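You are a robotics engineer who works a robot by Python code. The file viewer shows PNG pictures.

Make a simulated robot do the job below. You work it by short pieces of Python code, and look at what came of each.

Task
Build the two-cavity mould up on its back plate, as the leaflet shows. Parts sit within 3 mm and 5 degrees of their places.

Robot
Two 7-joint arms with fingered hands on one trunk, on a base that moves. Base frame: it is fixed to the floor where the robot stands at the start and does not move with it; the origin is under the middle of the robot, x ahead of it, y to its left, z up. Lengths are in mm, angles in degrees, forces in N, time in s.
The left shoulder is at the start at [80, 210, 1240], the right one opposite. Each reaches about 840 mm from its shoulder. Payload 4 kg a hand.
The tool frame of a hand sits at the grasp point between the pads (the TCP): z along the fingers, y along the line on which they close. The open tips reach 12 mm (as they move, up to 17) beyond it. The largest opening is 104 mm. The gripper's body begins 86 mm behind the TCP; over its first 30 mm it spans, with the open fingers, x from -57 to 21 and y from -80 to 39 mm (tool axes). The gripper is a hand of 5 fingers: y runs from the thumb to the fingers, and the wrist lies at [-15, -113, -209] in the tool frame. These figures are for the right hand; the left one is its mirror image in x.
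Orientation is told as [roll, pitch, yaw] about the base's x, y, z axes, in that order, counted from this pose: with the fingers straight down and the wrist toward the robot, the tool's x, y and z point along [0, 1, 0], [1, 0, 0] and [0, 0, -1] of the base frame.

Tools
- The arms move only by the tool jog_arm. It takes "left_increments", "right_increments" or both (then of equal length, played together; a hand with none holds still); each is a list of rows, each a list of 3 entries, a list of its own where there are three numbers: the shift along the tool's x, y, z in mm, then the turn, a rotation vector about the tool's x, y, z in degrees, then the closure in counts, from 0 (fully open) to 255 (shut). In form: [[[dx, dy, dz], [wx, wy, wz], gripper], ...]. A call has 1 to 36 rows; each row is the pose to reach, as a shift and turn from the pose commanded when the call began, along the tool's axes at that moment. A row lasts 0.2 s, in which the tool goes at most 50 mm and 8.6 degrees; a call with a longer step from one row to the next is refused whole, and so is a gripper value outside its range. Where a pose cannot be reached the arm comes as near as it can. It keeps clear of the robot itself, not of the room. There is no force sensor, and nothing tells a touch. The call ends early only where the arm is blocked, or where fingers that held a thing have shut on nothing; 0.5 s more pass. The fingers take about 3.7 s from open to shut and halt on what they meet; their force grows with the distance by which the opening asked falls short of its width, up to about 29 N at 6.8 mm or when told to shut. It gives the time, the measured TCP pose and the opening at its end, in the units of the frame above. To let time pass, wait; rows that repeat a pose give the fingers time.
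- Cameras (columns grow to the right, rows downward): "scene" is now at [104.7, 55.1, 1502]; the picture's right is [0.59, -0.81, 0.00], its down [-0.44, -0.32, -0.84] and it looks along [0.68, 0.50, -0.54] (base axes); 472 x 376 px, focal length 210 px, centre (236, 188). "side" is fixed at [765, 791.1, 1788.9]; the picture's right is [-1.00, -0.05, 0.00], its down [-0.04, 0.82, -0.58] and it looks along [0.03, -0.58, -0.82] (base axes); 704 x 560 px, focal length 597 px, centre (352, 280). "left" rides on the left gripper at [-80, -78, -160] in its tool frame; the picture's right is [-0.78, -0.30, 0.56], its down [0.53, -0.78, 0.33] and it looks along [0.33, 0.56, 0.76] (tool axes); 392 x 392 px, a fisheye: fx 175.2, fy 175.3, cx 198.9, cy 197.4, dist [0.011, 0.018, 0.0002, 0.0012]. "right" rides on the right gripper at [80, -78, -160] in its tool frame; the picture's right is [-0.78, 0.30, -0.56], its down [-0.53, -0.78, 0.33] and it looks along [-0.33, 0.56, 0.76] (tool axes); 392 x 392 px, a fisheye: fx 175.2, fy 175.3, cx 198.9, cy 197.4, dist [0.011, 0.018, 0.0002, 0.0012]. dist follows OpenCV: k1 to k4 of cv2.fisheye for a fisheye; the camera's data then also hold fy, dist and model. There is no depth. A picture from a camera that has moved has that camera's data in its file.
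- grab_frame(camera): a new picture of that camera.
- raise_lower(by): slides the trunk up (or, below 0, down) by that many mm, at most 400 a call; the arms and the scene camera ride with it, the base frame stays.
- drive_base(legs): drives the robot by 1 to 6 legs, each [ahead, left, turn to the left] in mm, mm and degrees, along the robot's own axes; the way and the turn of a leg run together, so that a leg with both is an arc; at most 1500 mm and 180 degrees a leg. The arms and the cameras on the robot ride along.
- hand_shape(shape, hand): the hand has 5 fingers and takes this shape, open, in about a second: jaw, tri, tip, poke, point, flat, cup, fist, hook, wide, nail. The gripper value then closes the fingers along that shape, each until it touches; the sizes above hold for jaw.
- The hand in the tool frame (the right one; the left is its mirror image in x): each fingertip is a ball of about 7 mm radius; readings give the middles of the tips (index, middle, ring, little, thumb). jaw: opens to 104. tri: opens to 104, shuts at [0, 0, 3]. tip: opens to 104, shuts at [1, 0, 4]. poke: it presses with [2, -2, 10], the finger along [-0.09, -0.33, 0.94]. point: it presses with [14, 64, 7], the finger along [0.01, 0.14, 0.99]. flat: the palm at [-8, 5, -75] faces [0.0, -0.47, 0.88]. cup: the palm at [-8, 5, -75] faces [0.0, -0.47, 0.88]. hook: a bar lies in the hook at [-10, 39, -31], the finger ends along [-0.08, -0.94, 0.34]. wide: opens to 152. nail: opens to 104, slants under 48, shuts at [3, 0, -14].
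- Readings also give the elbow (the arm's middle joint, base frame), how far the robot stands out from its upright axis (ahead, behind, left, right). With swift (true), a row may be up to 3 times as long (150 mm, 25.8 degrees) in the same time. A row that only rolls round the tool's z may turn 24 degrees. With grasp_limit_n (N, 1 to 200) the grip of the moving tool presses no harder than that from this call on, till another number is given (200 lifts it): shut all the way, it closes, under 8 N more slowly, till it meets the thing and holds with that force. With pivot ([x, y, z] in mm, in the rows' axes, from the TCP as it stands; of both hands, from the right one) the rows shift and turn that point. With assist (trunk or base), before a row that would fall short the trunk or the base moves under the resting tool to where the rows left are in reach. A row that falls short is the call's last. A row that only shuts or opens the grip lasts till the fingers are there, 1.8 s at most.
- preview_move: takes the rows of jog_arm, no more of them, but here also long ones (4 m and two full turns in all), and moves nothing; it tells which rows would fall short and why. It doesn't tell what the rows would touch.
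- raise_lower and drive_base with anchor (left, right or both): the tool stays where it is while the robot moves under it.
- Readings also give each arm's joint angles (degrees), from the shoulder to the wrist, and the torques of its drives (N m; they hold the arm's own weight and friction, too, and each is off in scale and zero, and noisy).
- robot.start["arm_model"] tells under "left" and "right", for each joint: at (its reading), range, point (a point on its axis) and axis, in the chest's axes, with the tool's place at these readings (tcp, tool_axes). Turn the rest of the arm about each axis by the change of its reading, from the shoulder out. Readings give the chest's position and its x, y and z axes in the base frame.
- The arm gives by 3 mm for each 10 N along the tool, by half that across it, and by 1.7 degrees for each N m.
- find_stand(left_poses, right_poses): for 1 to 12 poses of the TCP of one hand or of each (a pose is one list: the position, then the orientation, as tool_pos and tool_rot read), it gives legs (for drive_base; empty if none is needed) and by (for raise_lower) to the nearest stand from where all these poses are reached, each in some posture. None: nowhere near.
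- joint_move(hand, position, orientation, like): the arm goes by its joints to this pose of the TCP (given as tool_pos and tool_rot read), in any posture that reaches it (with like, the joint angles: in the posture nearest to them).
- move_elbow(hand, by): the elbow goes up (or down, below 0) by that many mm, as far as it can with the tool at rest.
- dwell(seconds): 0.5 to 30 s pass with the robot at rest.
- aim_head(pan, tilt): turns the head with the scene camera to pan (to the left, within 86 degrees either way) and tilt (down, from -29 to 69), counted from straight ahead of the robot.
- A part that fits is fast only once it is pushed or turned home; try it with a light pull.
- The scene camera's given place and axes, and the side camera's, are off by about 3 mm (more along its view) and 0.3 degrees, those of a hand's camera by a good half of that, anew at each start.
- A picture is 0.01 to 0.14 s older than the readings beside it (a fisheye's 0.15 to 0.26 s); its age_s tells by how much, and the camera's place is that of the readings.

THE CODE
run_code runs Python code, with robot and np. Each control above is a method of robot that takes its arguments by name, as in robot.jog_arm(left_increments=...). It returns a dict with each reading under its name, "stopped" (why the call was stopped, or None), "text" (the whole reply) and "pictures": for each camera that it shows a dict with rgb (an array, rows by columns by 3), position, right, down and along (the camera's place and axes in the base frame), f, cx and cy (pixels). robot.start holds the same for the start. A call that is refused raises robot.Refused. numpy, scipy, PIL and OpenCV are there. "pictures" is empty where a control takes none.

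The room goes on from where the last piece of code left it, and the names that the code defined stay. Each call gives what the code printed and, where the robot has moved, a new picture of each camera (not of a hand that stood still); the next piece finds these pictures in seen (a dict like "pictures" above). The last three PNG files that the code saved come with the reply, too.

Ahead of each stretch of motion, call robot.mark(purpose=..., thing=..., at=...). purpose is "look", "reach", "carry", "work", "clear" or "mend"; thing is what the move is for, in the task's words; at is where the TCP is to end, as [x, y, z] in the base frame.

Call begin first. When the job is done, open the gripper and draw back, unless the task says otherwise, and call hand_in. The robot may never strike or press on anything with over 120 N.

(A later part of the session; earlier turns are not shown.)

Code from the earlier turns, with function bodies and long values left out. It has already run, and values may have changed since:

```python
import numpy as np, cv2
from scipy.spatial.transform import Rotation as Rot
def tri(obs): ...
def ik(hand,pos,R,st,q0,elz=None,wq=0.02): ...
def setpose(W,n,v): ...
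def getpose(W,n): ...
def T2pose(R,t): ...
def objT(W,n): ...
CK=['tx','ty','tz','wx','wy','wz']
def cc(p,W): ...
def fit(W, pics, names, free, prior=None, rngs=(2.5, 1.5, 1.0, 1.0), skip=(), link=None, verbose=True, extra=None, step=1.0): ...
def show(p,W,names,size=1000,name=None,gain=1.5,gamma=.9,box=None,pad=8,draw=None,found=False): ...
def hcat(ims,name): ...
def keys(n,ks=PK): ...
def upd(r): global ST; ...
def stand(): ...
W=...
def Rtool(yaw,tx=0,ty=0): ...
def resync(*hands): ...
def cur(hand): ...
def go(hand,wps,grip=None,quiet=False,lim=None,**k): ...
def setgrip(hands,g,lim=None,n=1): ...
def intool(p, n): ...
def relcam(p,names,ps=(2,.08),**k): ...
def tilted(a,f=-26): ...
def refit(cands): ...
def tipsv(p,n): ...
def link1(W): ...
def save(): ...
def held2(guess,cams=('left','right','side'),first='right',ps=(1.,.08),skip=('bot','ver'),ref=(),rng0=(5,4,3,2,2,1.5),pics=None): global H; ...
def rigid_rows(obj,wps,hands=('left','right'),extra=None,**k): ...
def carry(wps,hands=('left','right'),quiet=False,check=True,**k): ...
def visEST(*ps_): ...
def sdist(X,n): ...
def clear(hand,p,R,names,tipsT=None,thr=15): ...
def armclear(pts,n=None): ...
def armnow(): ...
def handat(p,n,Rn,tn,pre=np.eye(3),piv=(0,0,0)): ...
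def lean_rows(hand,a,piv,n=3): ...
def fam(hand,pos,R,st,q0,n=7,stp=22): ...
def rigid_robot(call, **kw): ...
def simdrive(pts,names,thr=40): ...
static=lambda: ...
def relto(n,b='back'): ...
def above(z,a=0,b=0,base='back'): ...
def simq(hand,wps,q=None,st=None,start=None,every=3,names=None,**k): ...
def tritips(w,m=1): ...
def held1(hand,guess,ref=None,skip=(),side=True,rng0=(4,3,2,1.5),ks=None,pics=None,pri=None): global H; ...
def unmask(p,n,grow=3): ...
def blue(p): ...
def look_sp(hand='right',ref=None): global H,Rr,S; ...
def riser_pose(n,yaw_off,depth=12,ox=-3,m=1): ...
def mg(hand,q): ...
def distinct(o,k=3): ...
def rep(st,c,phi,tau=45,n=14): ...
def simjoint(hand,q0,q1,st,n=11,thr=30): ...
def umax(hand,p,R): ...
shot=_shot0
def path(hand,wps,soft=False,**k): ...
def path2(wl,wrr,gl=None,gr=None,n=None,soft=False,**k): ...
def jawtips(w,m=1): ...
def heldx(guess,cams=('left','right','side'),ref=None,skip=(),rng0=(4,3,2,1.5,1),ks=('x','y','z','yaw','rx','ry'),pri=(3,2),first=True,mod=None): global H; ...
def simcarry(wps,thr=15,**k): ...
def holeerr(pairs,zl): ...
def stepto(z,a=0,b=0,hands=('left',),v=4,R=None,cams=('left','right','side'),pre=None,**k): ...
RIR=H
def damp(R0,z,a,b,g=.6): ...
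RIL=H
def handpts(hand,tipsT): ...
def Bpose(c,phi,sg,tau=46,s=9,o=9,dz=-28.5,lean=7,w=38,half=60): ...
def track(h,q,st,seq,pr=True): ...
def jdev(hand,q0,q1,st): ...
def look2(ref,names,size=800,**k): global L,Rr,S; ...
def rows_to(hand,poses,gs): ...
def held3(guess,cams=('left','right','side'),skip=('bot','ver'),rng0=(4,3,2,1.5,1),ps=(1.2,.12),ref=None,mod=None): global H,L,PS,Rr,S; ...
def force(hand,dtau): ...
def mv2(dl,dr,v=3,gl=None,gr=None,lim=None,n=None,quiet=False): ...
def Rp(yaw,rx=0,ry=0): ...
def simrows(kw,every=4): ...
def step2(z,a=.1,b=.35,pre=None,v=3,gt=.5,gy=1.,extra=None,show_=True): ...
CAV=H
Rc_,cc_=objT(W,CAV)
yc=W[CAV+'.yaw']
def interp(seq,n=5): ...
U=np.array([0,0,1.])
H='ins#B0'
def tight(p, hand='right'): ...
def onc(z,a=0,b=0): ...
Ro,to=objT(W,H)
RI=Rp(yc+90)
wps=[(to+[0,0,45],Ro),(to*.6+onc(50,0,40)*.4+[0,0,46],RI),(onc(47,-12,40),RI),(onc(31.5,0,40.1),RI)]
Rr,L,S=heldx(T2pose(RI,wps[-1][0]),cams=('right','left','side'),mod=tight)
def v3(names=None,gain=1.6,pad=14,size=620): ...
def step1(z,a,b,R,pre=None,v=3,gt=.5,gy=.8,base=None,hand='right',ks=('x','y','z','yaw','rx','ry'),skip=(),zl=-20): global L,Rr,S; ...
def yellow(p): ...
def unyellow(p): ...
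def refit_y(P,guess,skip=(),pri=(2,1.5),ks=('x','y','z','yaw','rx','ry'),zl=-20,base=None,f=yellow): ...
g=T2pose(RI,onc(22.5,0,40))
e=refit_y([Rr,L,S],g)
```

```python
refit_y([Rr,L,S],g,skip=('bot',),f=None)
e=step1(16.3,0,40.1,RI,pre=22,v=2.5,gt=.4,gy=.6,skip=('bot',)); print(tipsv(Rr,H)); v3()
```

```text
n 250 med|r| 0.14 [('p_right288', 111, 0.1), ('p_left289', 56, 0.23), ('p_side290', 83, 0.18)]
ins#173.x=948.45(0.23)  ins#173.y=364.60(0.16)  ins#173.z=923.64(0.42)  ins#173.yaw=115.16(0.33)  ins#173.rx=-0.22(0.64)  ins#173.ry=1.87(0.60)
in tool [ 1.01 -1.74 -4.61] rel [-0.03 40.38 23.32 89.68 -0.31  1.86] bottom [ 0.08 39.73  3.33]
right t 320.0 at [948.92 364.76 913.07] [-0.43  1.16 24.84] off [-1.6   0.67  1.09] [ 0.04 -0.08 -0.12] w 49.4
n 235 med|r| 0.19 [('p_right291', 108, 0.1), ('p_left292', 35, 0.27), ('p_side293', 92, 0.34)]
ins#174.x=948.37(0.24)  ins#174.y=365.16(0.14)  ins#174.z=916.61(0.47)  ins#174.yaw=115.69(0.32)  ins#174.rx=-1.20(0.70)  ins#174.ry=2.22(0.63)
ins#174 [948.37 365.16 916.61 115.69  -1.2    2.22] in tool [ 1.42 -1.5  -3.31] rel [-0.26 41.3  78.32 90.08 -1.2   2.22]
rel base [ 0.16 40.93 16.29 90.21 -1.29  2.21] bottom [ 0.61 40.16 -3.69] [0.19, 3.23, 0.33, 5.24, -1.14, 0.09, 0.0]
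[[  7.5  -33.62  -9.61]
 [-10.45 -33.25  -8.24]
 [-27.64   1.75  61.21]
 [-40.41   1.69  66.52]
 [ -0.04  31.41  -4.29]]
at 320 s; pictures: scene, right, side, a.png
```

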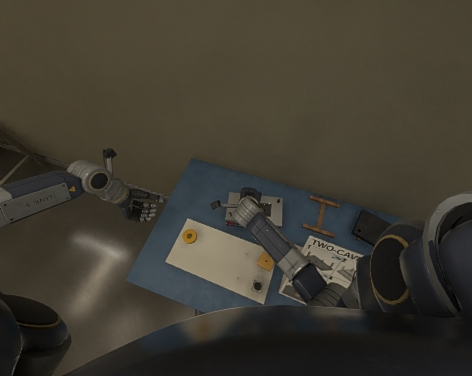

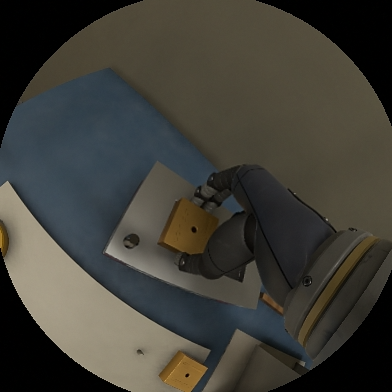

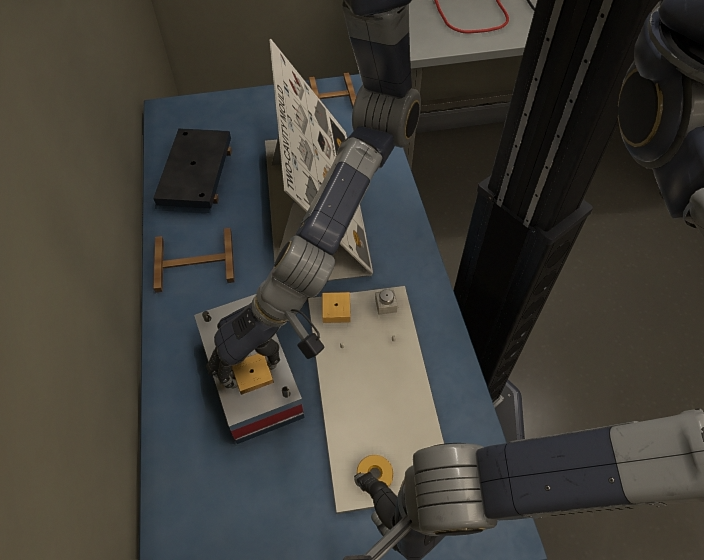

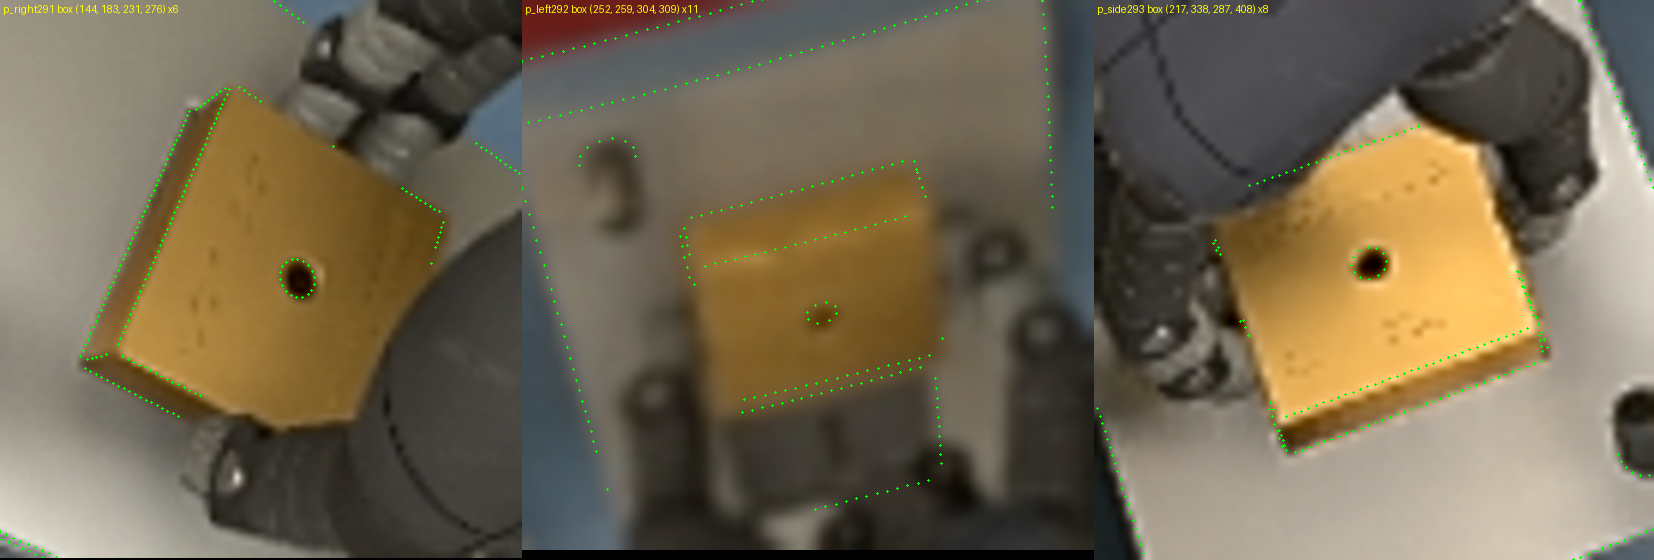

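```python
for ry in (2,5,8):
    g=T2pose(RI,onc(17,0,40.5)); g[5]=ry; refit_y([Rr,L,S],g,skip=('bot',),f=None,pri=(3,5))
v3(gain=2,size=700,pad=6); print(tipsv(Rr,H))
hcat([show(p,W,[H],size=700,gain=2.2,pad=6,draw=[]) for p in (Rr,L,S)],'b.png')
```

```text
n 251 med|r| 0.24 [('p_right291', 107, 0.12), ('p_left292', 55, 0.23), ('p_side293', 89, 0.46)]
ins#174.x=948.52(0.24)  ins#174.y=364.83(0.16)  ins#174.z=916.80(0.45)  ins#174.yaw=115.21(0.36)  ins#174.rx=-0.14(0.84)  ins#174.ry=6.92(0.87)
in tool [ 1.05 -1.51 -3.49] rel [ 0.15 40.57 16.47 89.73 -0.23  6.91] bottom [ 0.22 38.16 -3.38]
n 244 med|r| 0.18 [('p_right291', 103, 0.1), ('p_left292', 56, 0.16), ('p_side293', 85, 0.36)]
ins#174.x=948.63(0.24)  ins#174.y=364.67(0.16)  ins#174.z=916.63(0.45)  ins#174.yaw=115.02(0.37)  ins#174.rx=0.90(0.83)  ins#174.ry=8.56(0.86)
in tool [ 0.86 -1.48 -3.33] rel [ 0.18 40.37 16.31 89.55  0.81  8.55] bottom [-0.13 37.4  -3.46]
n 237 med|r| 0.17 [('p_right291', 99, 0.1), ('p_left292', 56, 0.15), ('p_side293', 82, 0.33)]
ins#174.x=948.70(0.24)  ins#174.y=364.57(0.16)  ins#174.z=916.46(0.45)  ins#174.yaw=114.90(0.37)  ins#174.rx=1.39(0.87)  ins#174.ry=9.32(0.90)
in tool [ 0.74 -1.45 -3.16] rel [ 0.2  40.26 16.14 89.42  1.3   9.31] bottom [-0.28 37.03 -3.59]
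[[  9.48 -33.88  -6.77]
 [ -8.5  -33.66  -7.65]
 [-34.38   4.26  57.43]
 [-47.7    4.29  61.12]
 [  0.93  31.23  -5.47]]
at 320 s; pictures: a.png, b.png
```

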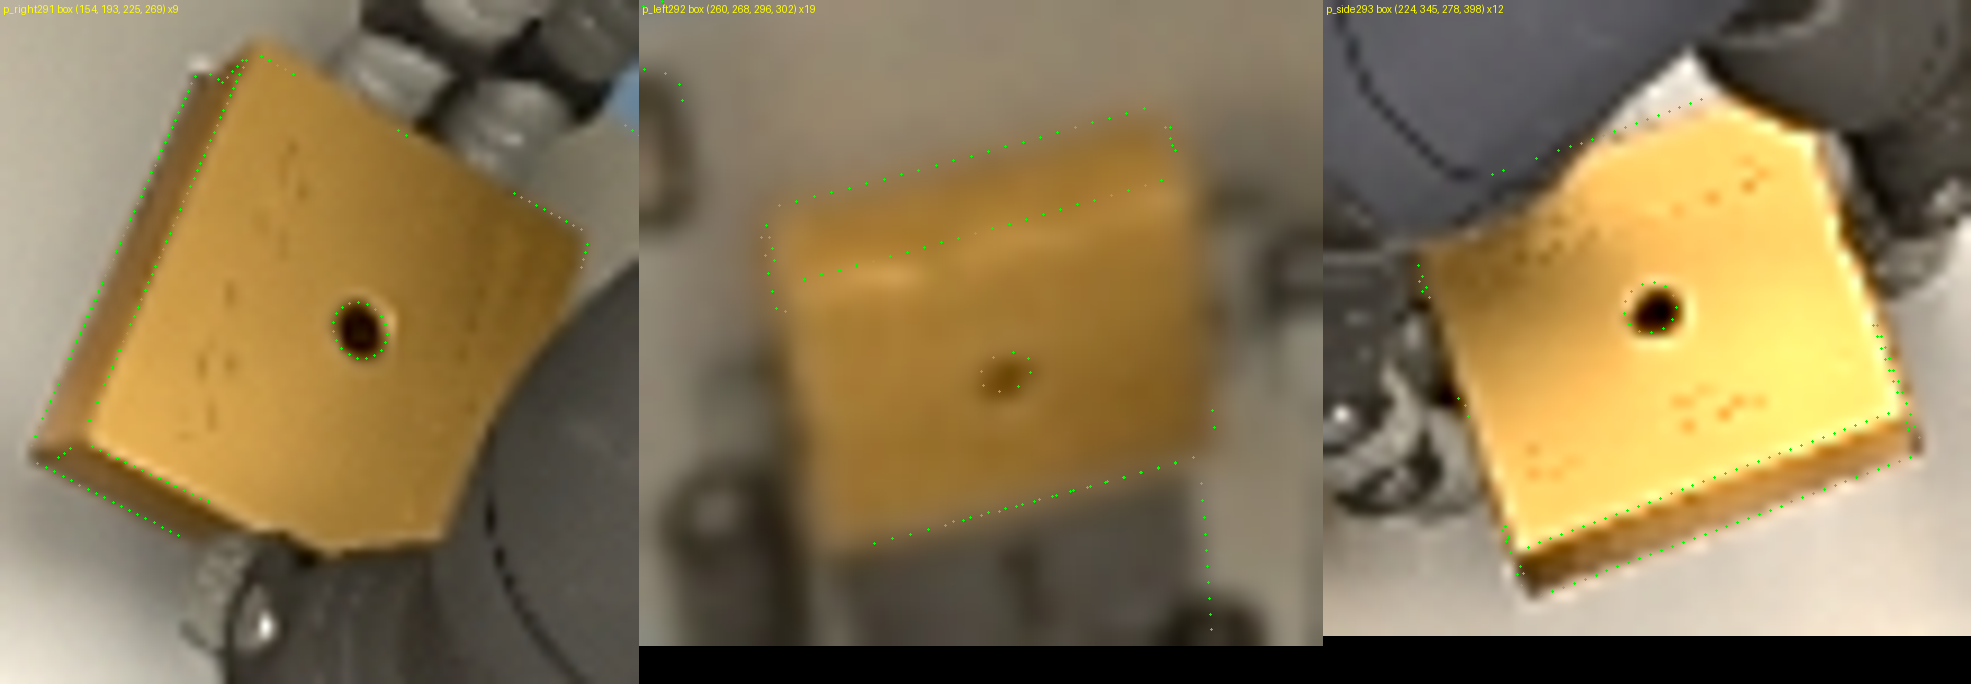

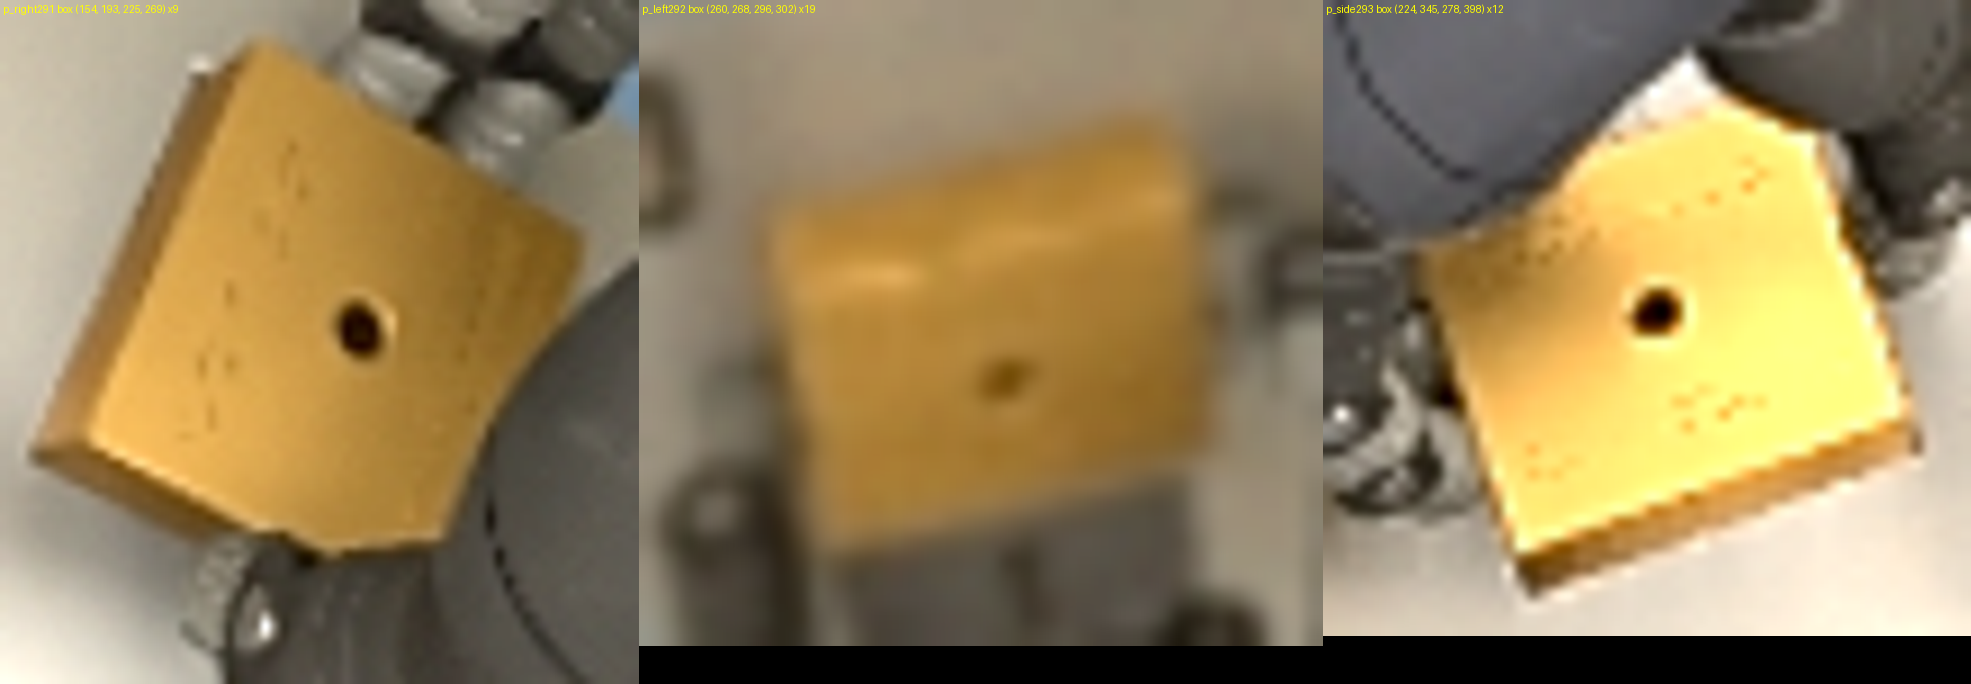

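```python
qr,ql,qs=cc(Rr,W),cc(L,W),cc(S,W)
fr=lambda x,y:(154+x/9,193+y/9); fs=lambda x,y:(224+(x-1323)/12,345+y/12); fl=lambda x,y:(260+(x-639)/19,268+y/19)
for nm,o in [('hole',[(qr,fr(360,332)),(qs,fs(1658,312)),(ql,fl(1005,379))]),('+a+b',[(qr,fr(262,40)),(qs,fs(1515,555)),(ql,fl(1195,195))]),('-a+b',[(qr,fr(85,440)),(qs,fs(1905,415)),(ql,fl(785,295))]),('+a-b',[(qr,fr(590,235)),(qs,fs(1415,250)),(ql,fl(1215,450))])]:
    X=tri(o); print(nm,Rc_.T@(X[0]-cc_),X[1]); X=tri(o[:2]); print('   r+s',Rc_.T@(X[0]-cc_),X[1])
print([ [round(W.get(p['id']+'.'+k,0),2) for k in CK] for p in (Rr,L)], [round(W['p_left289.'+k],2) for k in CK])
for z in (10,13):
    g=T2pose(RI,onc(z,0,40.)); refit_y([Rr,L,S],g,skip=('bot',),f=None,pri=(3,5))
g=T2pose(RI,onc(10,0,40.)); refit_y([Rr,L,S],g,skip=('bot',),f=None,pri=(3,5)); v3(gain=2,size=700,pad=6); print(ST['right_fingertips'])
```

```text
hole [-0.53 41.18 17.39] [-0.17 -0.11 -0.12 -0.35 -0.13 -0.11]
   r+s [-0.49 41.08 17.12] [-0.22 -0.06 -0.14 -0.32]
+a+b [27.38 65.96 14.91] [-0.31 -0.16 -0.25 -0.64 -0.15 -0.31]
   r+s [27.59 65.81 14.27] [-0.42 -0.06 -0.34 -0.51]
-a+b [-26.55  65.95  13.51] [-0.27 -0.14 -0.23 -0.63 -0.12 -0.3 ]
   r+s [-26.25  65.4   11.8 ] [-0.34  0.02 -0.4  -0.39]
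+a-b [26.34 17.7  20.39] [-1.38 -0.8  -0.37 -2.32 -0.11 -0.31]
   r+s [26.55 17.43 19.75] [-1.51 -0.71 -0.47 -2.23]
[[np.float64(1.25), np.float64(-0.9), np.float64(0.87), np.float64(-0.08), np.float64(-0.02), np.float64(-0.03)], [np.float64(0.79), np.float64(0.94), np.float64(-0.18), np.float64(0.04), np.float64(-0.06), np.float64(0.14)]] [np.float64(-0.3), np.float64(1.34), np.float64(0.52), np.float64(0.06), np.float64(-0.03), np.float64(0.12)]
n 197 med|r| 0.18 [('p_right291', 74, 0.1), ('p_left292', 33, 0.2), ('p_side293', 90, 0.24)]
ins#174.x=948.64(0.26)  ins#174.y=363.87(0.25)  ins#174.z=913.21(0.67)  ins#174.yaw=113.91(0.49)  ins#174.rx=4.60(1.19)  ins#174.ry=3.74(0.83)
in tool [ 0.16 -1.73  0.11] rel [-0.15 39.65 12.88 88.44  4.52  3.73] bottom [-1.76 38.39 -7.01]
n 246 med|r| 0.23 [('p_right291', 109, 0.11), ('p_left292', 48, 0.27), ('p_side293', 89, 0.48)]
ins#174.x=948.67(0.25)  ins#174.y=364.92(0.15)  ins#174.z=916.30(0.47)  ins#174.yaw=115.53(0.36)  ins#174.rx=-1.18(0.82)  ins#174.ry=4.87(0.82)
in tool [ 1.07 -1.33 -3.  ] rel [ 0.32 40.58 15.98 90.06 -1.27  4.86] bottom [ 0.77 38.88 -3.94]
n 197 med|r| 0.18 [('p_right291', 74, 0.1), ('p_left292', 33, 0.2), ('p_side293', 90, 0.24)]
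ins#174.x=948.64(0.26)  ins#174.y=363.87(0.25)  ins#174.z=913.21(0.67)  ins#174.yaw=113.91(0.49)  ins#174.rx=4.60(1.19)  ins#174.ry=3.74(0.83)
in tool [ 0.16 -1.73  0.11] rel [-0.15 39.65 12.88 88.44  4.52  3.73] bottom [-1.76 38.39 -7.01]
[[9.1, 32.4, 5.1], [-8.8, 32.2, 3.2], [-24.4, -5.5, -65.2], [-37.0, -5.5, -70.9], [0.8, -32.7, 2.3]]
at 320 s; pictures: a.png
```

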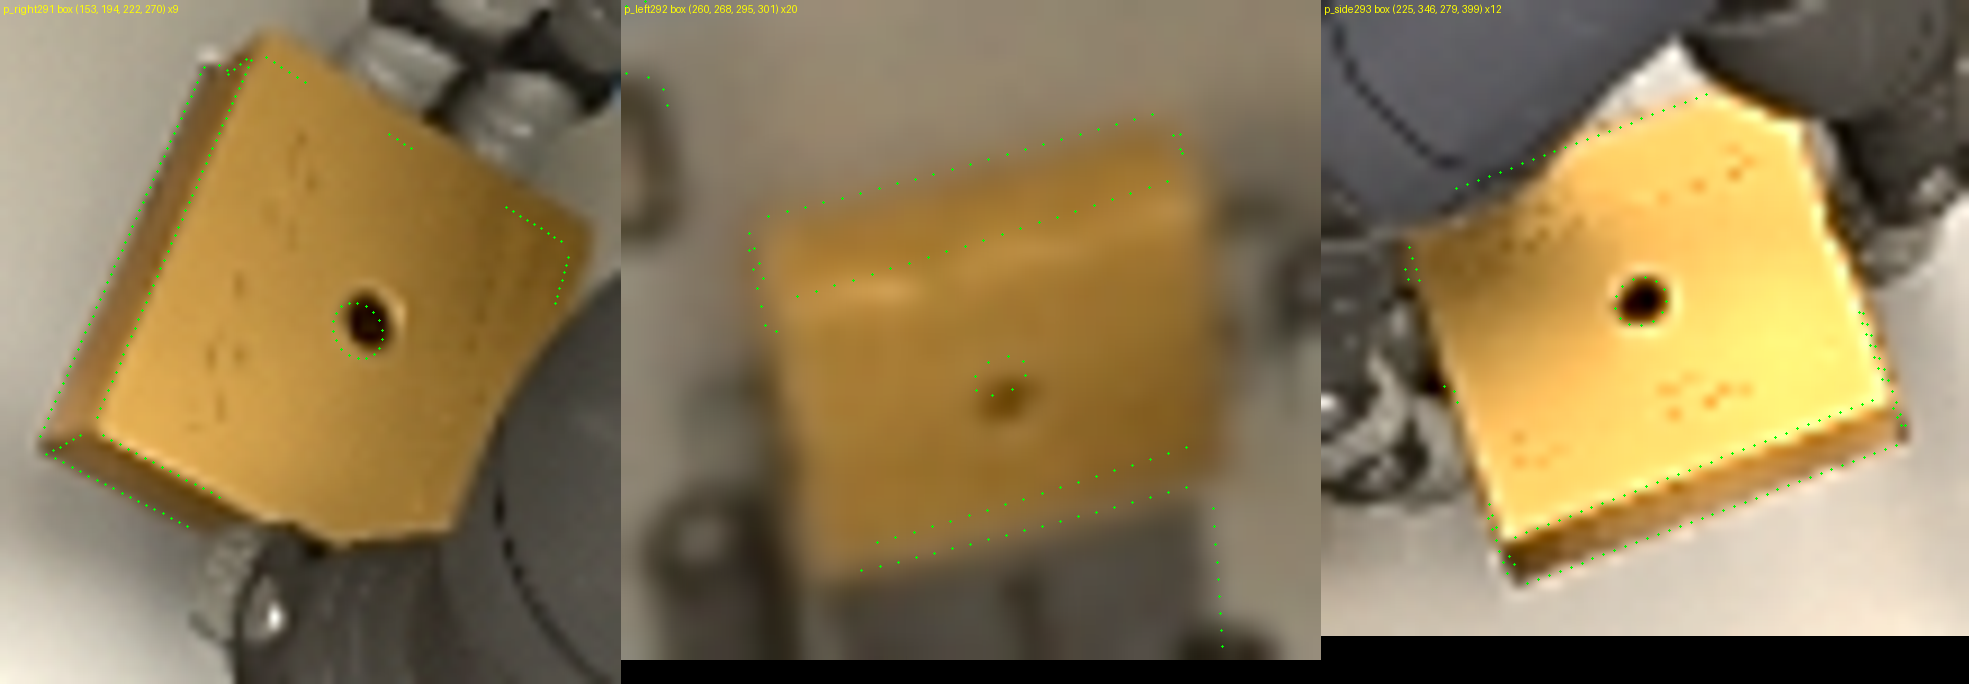

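```python
setpose(W,H,[*onc(17.2,-.3,41.1),yc+90,0,6.5]); visEST(Rr)
carry([(onc(18.7,-.1,42.5),Rp(yc+90,0,4))],hands=('right',),v=1,w=1.2,soft=True,check=False)
Rr,L,S=heldx([*onc(18.5,0,41),yc+90,0,1],cams=('right','left','side'),mod=tight,skip=('bot',),pri=(3,5),rng0=(3,2,1.5,1),first=False); print(relto(H,CAV))
v3(gain=2,size=700,pad=6)
```

```text
right t 321.7 at [949.17 365.1  914.58] [ 2.14  1.09 24.92] off [-0.61 -0.88 -0.13] [ 0.13 -0.11 -0.04] w 49.2
   q [24.0, -6.2, -47.0, 82.7, -32.2, -52.2, 54.2] tau [-0.7, 4.12, -0.9, 7.08, -0.69, 1.31, 0.11] el [735.8, 26.8, 1165.1] 
   tips [[9.1, 32.4, 5.1], [-8.6, 32.3, 3.9], [-24.4, -5.5, -65.2], [-37.0, -5.5, -70.9], [0.7, -33.7, 2.7]]
n 260 med|r| 0.12 [('p_right294', 111, 0.14), ('p_left295', 46, 0.13), ('p_side296', 103, 0.1)]
ins#175.x=949.20(0.21)  ins#175.y=364.69(0.16)  ins#175.z=915.60(0.43)  ins#175.yaw=116.78(0.33)  ins#175.rx=0.05(0.76)  ins#175.ry=2.68(0.61)
ins#175 [949.2  364.69 915.6  116.78   0.05   2.68] in tool [ 0.15 -1.12 -3.48] rel [ 0.28 40.51 77.32 91.18  0.05  2.68]
[ 0.7  40.15 15.28 91.31 -0.04  2.67]
at 322 s; pictures: scene, side, a.png
```

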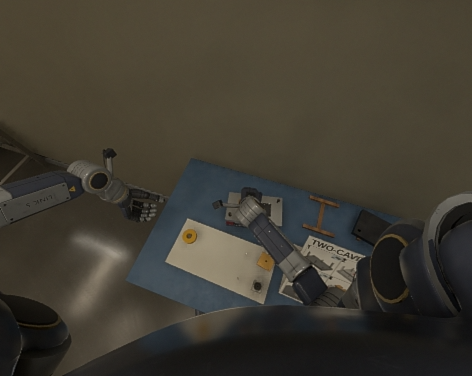

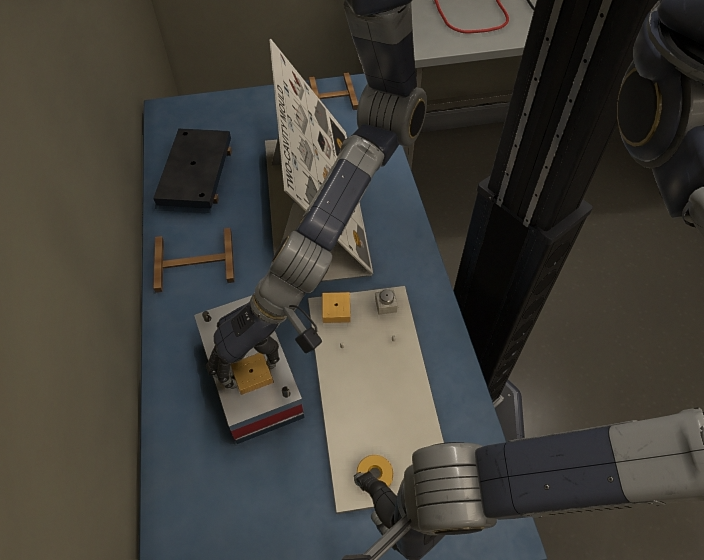

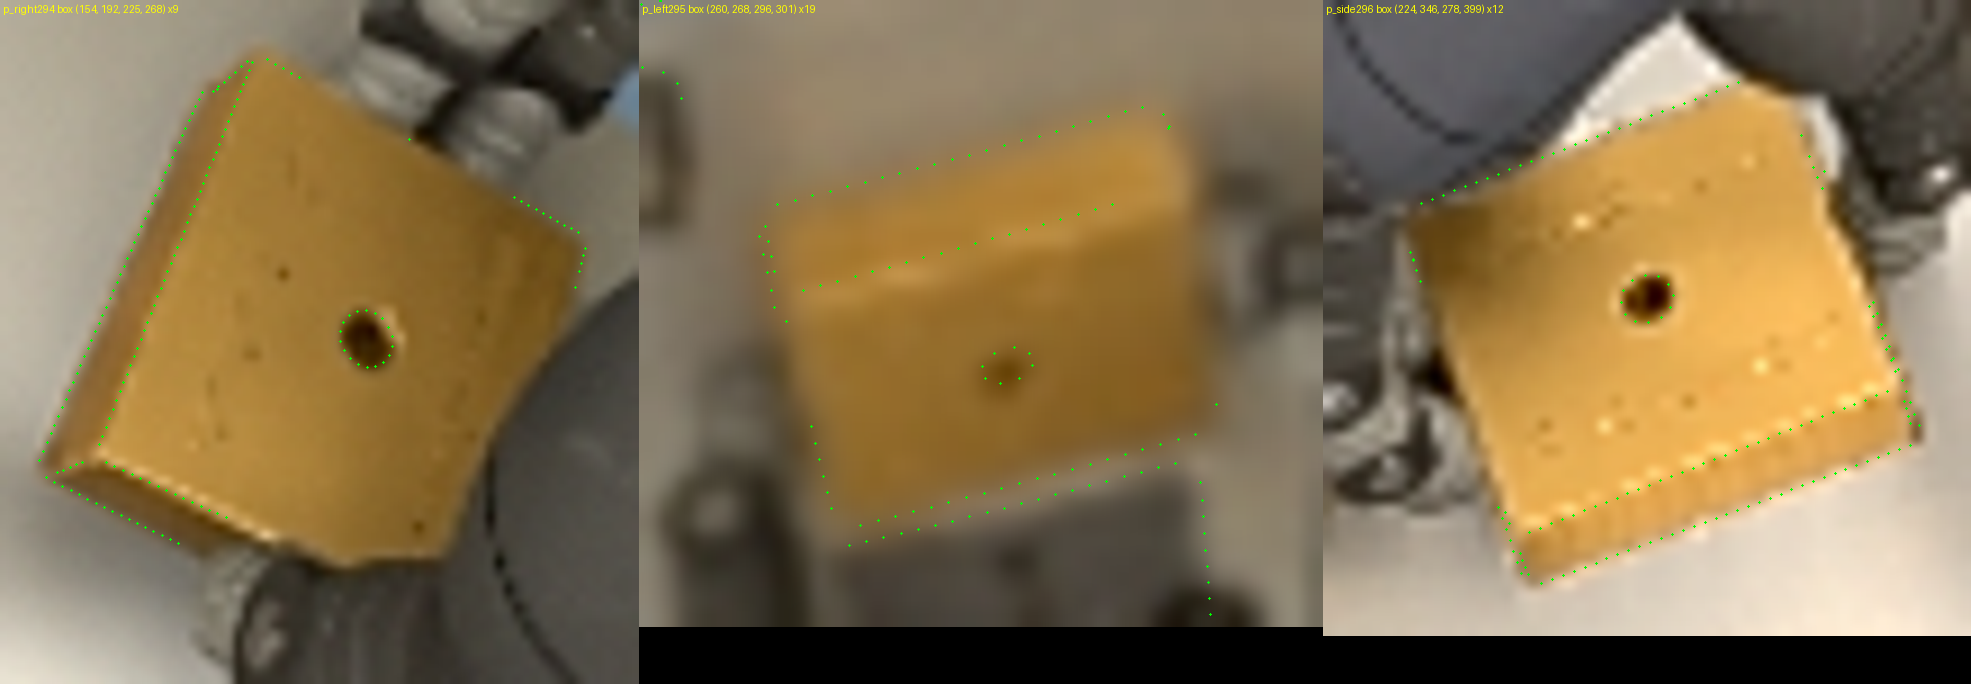

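```python
p0,Rc=cur('right'); go('right',[(p0-1.8*U,Rc)],v=1.5,quiet=True)
robot.mark(purpose='clear',thing='insert',at=(p0+50*U).round(1).tolist())
setgrip('right',98)
Rr,L,S=heldx([*onc(10,0,40),yc+90,0,0],cams=('right','left','side'),mod=tight,skip=('bot',),pri=(3,5),rng0=(3,2,1.5,1),first=False); print(relto(H,CAV))
v3(gain=2,size=700,pad=6)
```

```text
right t 322.6 at [949.48 365.86 913.12] [ 2.18  1.15 24.86] off [-0.68  0.75  2.83] [ 0.09  0.01 -0.09] w 49.2
right t 324.1 at [949.03 366.32 912.99] [ 2.19  1.05 25.05] off [-0.86  0.9   1.56] [ 0.1  -0.09  0.14] w 64.6
   q [23.9, -6.2, -47.0, 82.4, -32.4, -51.7, 54.3] tau [-0.38, 1.53, -0.15, 4.47, -0.57, 0.31, 0.02] el [735.8, 26.8, 1165.1] 
   tips [[8.9, 39.4, 3.8], [-9.1, 38.5, 4.4], [-24.6, -5.6, -57.4], [-36.8, -7.5, -62.7], [-0.1, -40.0, 2.4]]
n 342 med|r| 0.13 [('p_right297', 136, 0.12), ('p_left298', 71, 0.14), ('p_side299', 135, 0.13)]
ins#176.x=948.33(0.16)  ins#176.y=364.76(0.12)  ins#176.z=910.02(0.33)  ins#176.yaw=115.78(0.28)  ins#176.rx=-0.60(0.57)  ins#176.ry=3.05(0.61)
ins#176 [948.33 364.76 910.02 115.78  -0.6    3.05] in tool [-0.62 -2.25  1.77] rel [-0.48 40.95 71.73 90.18 -0.6   3.05]
[-0.05 40.59  9.7  90.31 -0.69  3.04]
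at 324 s; pictures: scene, right, side, a.png
```

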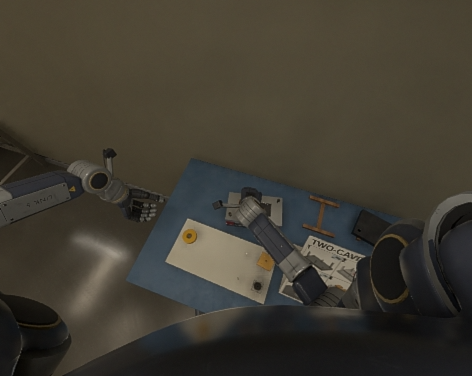

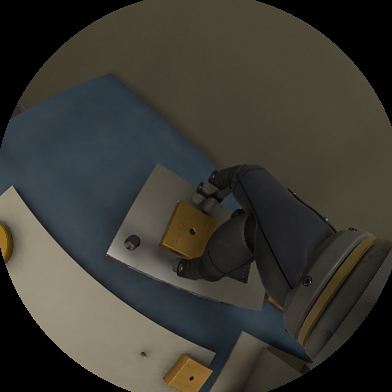

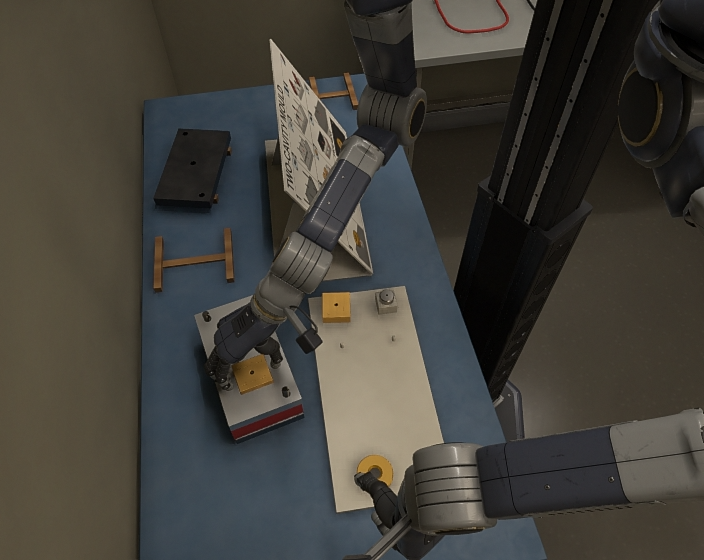

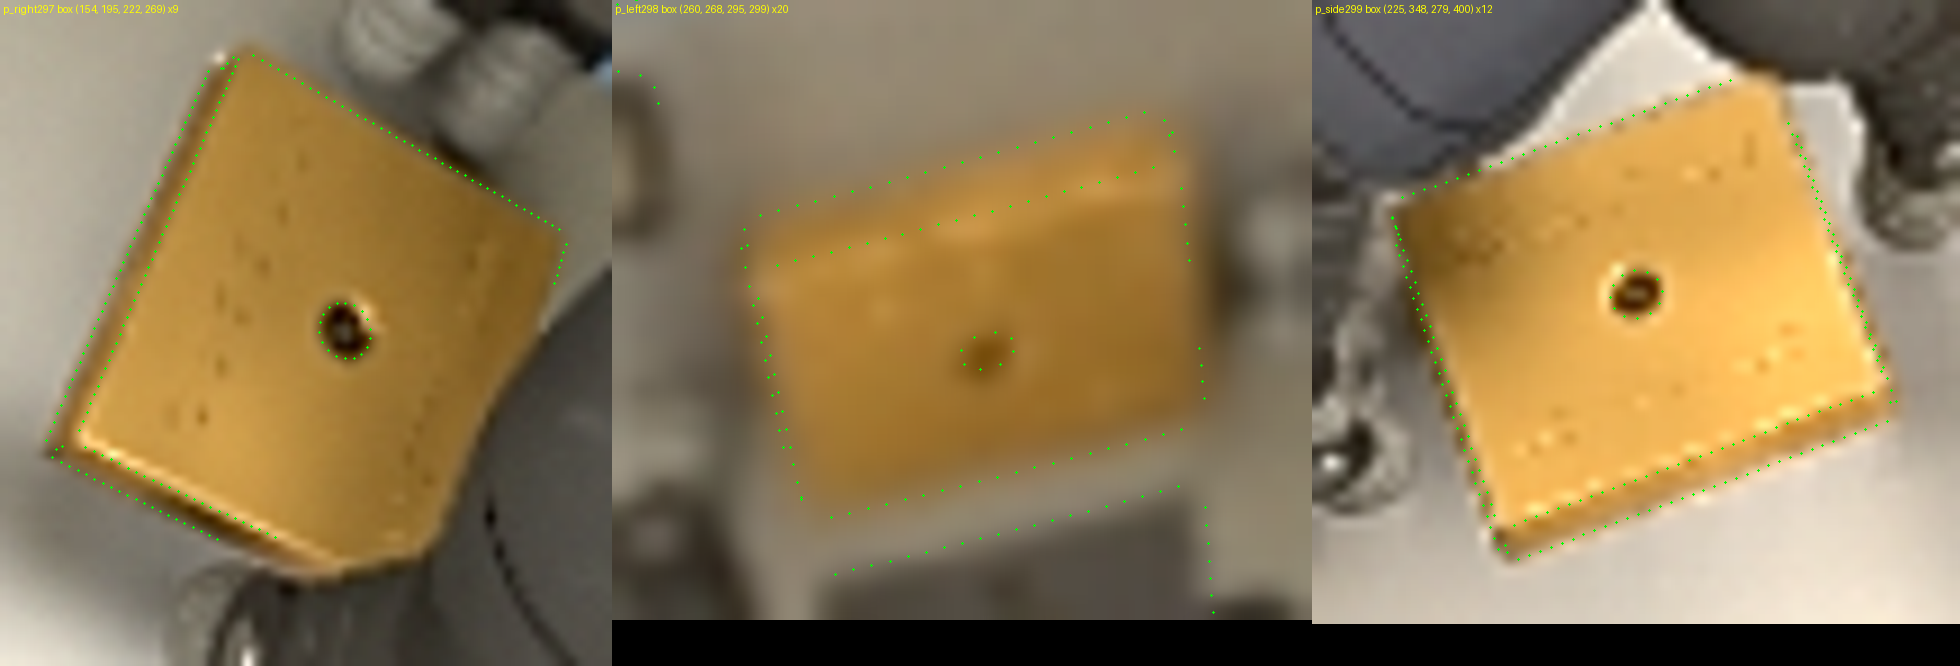

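```python
INL=H; H=None; W[INL+'.rx']=W[INL+'.ry']=0
fit(W,[Rr,L,S],[INL],keys(INL,['x','y','z','yaw'])+['in_a','in_b'],rngs=(1.5,1,1),skip=('bot',)); print(relto(INL,CAV))
fit(W,[Rr,L,S],['ins#A0'],keys('ins#A0',['x','y','yaw']),rngs=(1.5,1,1))
iA=objT(W,'ins#A0')[1]; RA=Rtool(W['ins#A0.yaw']); resync('right'); p0,Rc=cur('right')
wps=[(p0+30*U,Rc),(p0*.75+iA*.25+48*U,Rtool(20)),(iA+[8,35,62],RA),(iA+[0,10,26],RA)]
def simq2(hand,wps,thr=28,**k):
    p0,Rc=cur(hand); q=ST[hand+'_joint angles']
    for i,rw in enumerate(path(hand,wps,**k)):
        p,R=p0+Rc@rw[0],Rc@Rot.from_rotvec(rw[1],degrees=True).as_matrix(); q,e,pts=ik(hand,p,R,stand(),q); print(i,p.round(0),q.round(0),armclear(pts),clear(hand,p,R,static(),thr=thr))
simq2('right',wps+[(iA-5*U,RA)],v=32,thr=24)
hcat([show(p,W,['leaf#1'],size=700,gain=1.5) for p in (L,S)],'a.png')
```

```text
n 340 med|r| 0.13 [('p_right297', 135, 0.1), ('p_left298', 71, 0.19), ('p_side299', 134, 0.13)]
ins#176.x=948.45(0.18)  ins#176.y=364.47(0.15)  ins#176.z=909.90(0.34)  ins#176.yaw=115.78(0.28)  in_a=26.18(0.13)  in_b=27.18(0.10)
[-0.06 40.28  9.58 90.3  -0.09 -0.01]
n 406 med|r| 0.16 [('p_right297', 169, 0.17), ('p_left298', 85, 0.13), ('p_side299', 152, 0.18)]
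ins#A0.x=823.30(0.13)  ins#A0.y=189.69(0.12)  ins#A0.yaw=4.09(0.32)
0 [948. 366. 929.] [ 24.  -6. -47.  85. -31. -55.  52.] 81 ['cav#168[0]-middle 16.8', 'ins#176[0]-middle 11.5']
1 [935. 346. 944.] [ 24. -12. -45.  91. -36. -57.  52.] 100 ['ins#176[0]-middle 22.8']
2 [916. 321. 944.] [ 23. -18. -43.  94. -42. -56.  55.] 115 ['ins#176[0]-index 23.6']
3 [895. 297. 937.] [ 22. -25. -41.  95. -49. -54.  60.] 126 ['ins#176[0]-index 20.5']
4 [875. 274. 929.] [ 21. -30. -38.  96. -55. -53.  67.] 133 ['cav#168[0]-index 19.0']
5 [855. 251. 921.] [ 19. -35. -37.  96. -60. -52.  75.] 139 []
6 [835. 228. 911.] [ 18. -39. -35.  95. -65. -51.  83.] 144 []
7 [826. 208. 889.] [ 16. -40. -31.  91. -69. -47.  89.] 135 []
8 [823. 195. 860.] [ 15. -39. -28.  85. -72. -44.  95.] 121 ['ins#A0[0]-middle 7.7', 'mat[0]-middle 19.7']
9 [823. 190. 845.] [ 14. -38. -28.  82. -73. -42.  98.] 112 ['ins#A0[0]-middle 6.0', 'mat[0]-middle 4.7', 'leaf#1[0]-palm 22.0']
at 324 s; pictures: a.png
```

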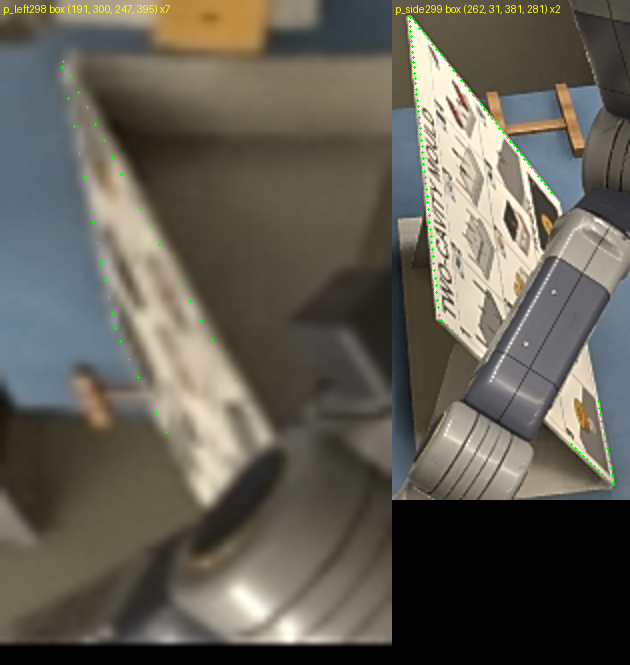

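```python
W['in_a']=26.0; W['in_b']=27.1
robot.mark(purpose='reach',thing='second insert',at=(iA-5*U).round(1).tolist())
wps=[(p0+36*U,Rc),(p0*.7+iA*.3+56*U,Rtool(20)),(iA+[8,35,68],RA),(iA+[0,8,24],RA)]
go('right',wps,v=32,soft=True,quiet=True)
REF=['back','mat','ring#0','table',RIR,RIL,CAV,'stand']
Rr,=shot('right'); relcam(Rr,REF+['ins#A0']); visEST(Rr); print(intool(Rr,'ins#A0')[1])
pg=iA-5.5*U+RA@[0,.8,0]
go('right',[(pg+14*U,RA),(pg,RA)],v=10,blend=8,soft=True,quiet=True)
Rr,=shot('right'); relcam(Rr,REF+['ins#A0']); visEST(Rr); x=intool(Rr,'ins#A0')[1]; print(x); assert np.abs(x[:2]).max()<2.5
setgrip('right',255,lim=14,n=1)
H='ins#A0'; Rr,L,S=heldx(getpose(W,H),cams=('right','left','side'),mod=tight); print(tipsv(Rr,H)); v3()
```

```text
right t 326.5 at [824.06 196.89 875.11] [0.03 0.21 3.9 ] off [ 0.76 -0.8   0.75] [ 0.02  0.21 -0.2 ] w 64.7
n 1789 med|r| 0.14 [('p_right300', 1789, 0.14)]
p_right300.tx=1.20(0.14)  p_right300.ty=-0.92(0.15)  p_right300.tz=-1.06(0.08)  p_right300.wx=0.02(0.03)  p_right300.wy=-0.07(0.04)  p_right300.wz=0.13(0.02)
[-8.51 -2.83 26.27]
right t 328.7 at [821.98 187.98 841.5 ] [0.03 0.22 3.86] off [-2.12 -1.76 -3.36] [ 0.01  0.22 -0.23] w 64.5
n 1869 med|r| 0.17 [('p_right301', 1869, 0.17)]
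p_right301.tx=-0.62(0.12)  p_right301.ty=-1.12(0.16)  p_right301.tz=-0.68(0.08)  p_right301.wx=0.02(0.03)  p_right301.wy=0.05(0.04)  p_right301.wz=0.03(0.02)
[ 1.15  0.45 -8.72]
right t 330.2 at [822.31 188.07 841.16] [-0.03  0.21  3.83] off [-0.59 -0.44 -0.47] [-0.05  0.12 -0.17] w 47.4
   q [17.7, -39.1, -27.4, 81.0, -76.4, -39.7, 99.0] tau [-0.39, -3.74, -1.4, 3.54, -0.59, -0.06, 0.02] el [595.8, -39.9, 1241.5] 
   tips [[9.5, 31.2, 4.1], [-8.0, 31.0, 2.7], [-24.7, -7.1, -60.3], [-36.5, -7.6, -65.9], [0.0, -31.2, 2.5]]
n 342 med|r| 0.11 [('p_right302', 171, 0.11), ('p_left303', 63, 0.11), ('p_side304', 108, 0.08)]
ins#177.x=822.57(0.22)  ins#177.y=189.48(0.20)  ins#177.z=850.04(0.42)  ins#177.yaw=4.23(0.35)  ins#177.rx=0.54(0.49)  ins#177.ry=0.23(0.57)
ins#177 [822.57 189.48 850.04   4.23   0.54   0.23] in tool [ 1.89 -0.98 -8.97] rel [-189.63  -62.76   11.75  -21.37    0.54    0.23]
[[ 32.24   7.24 -13.12]
 [ 31.9  -10.24 -11.57]
 [ -6.36 -26.1   51.55]
 [ -6.96 -37.85  57.25]
 [-30.23  -1.75 -11.47]]
at 330 s; pictures: scene, right, side, a.png
```

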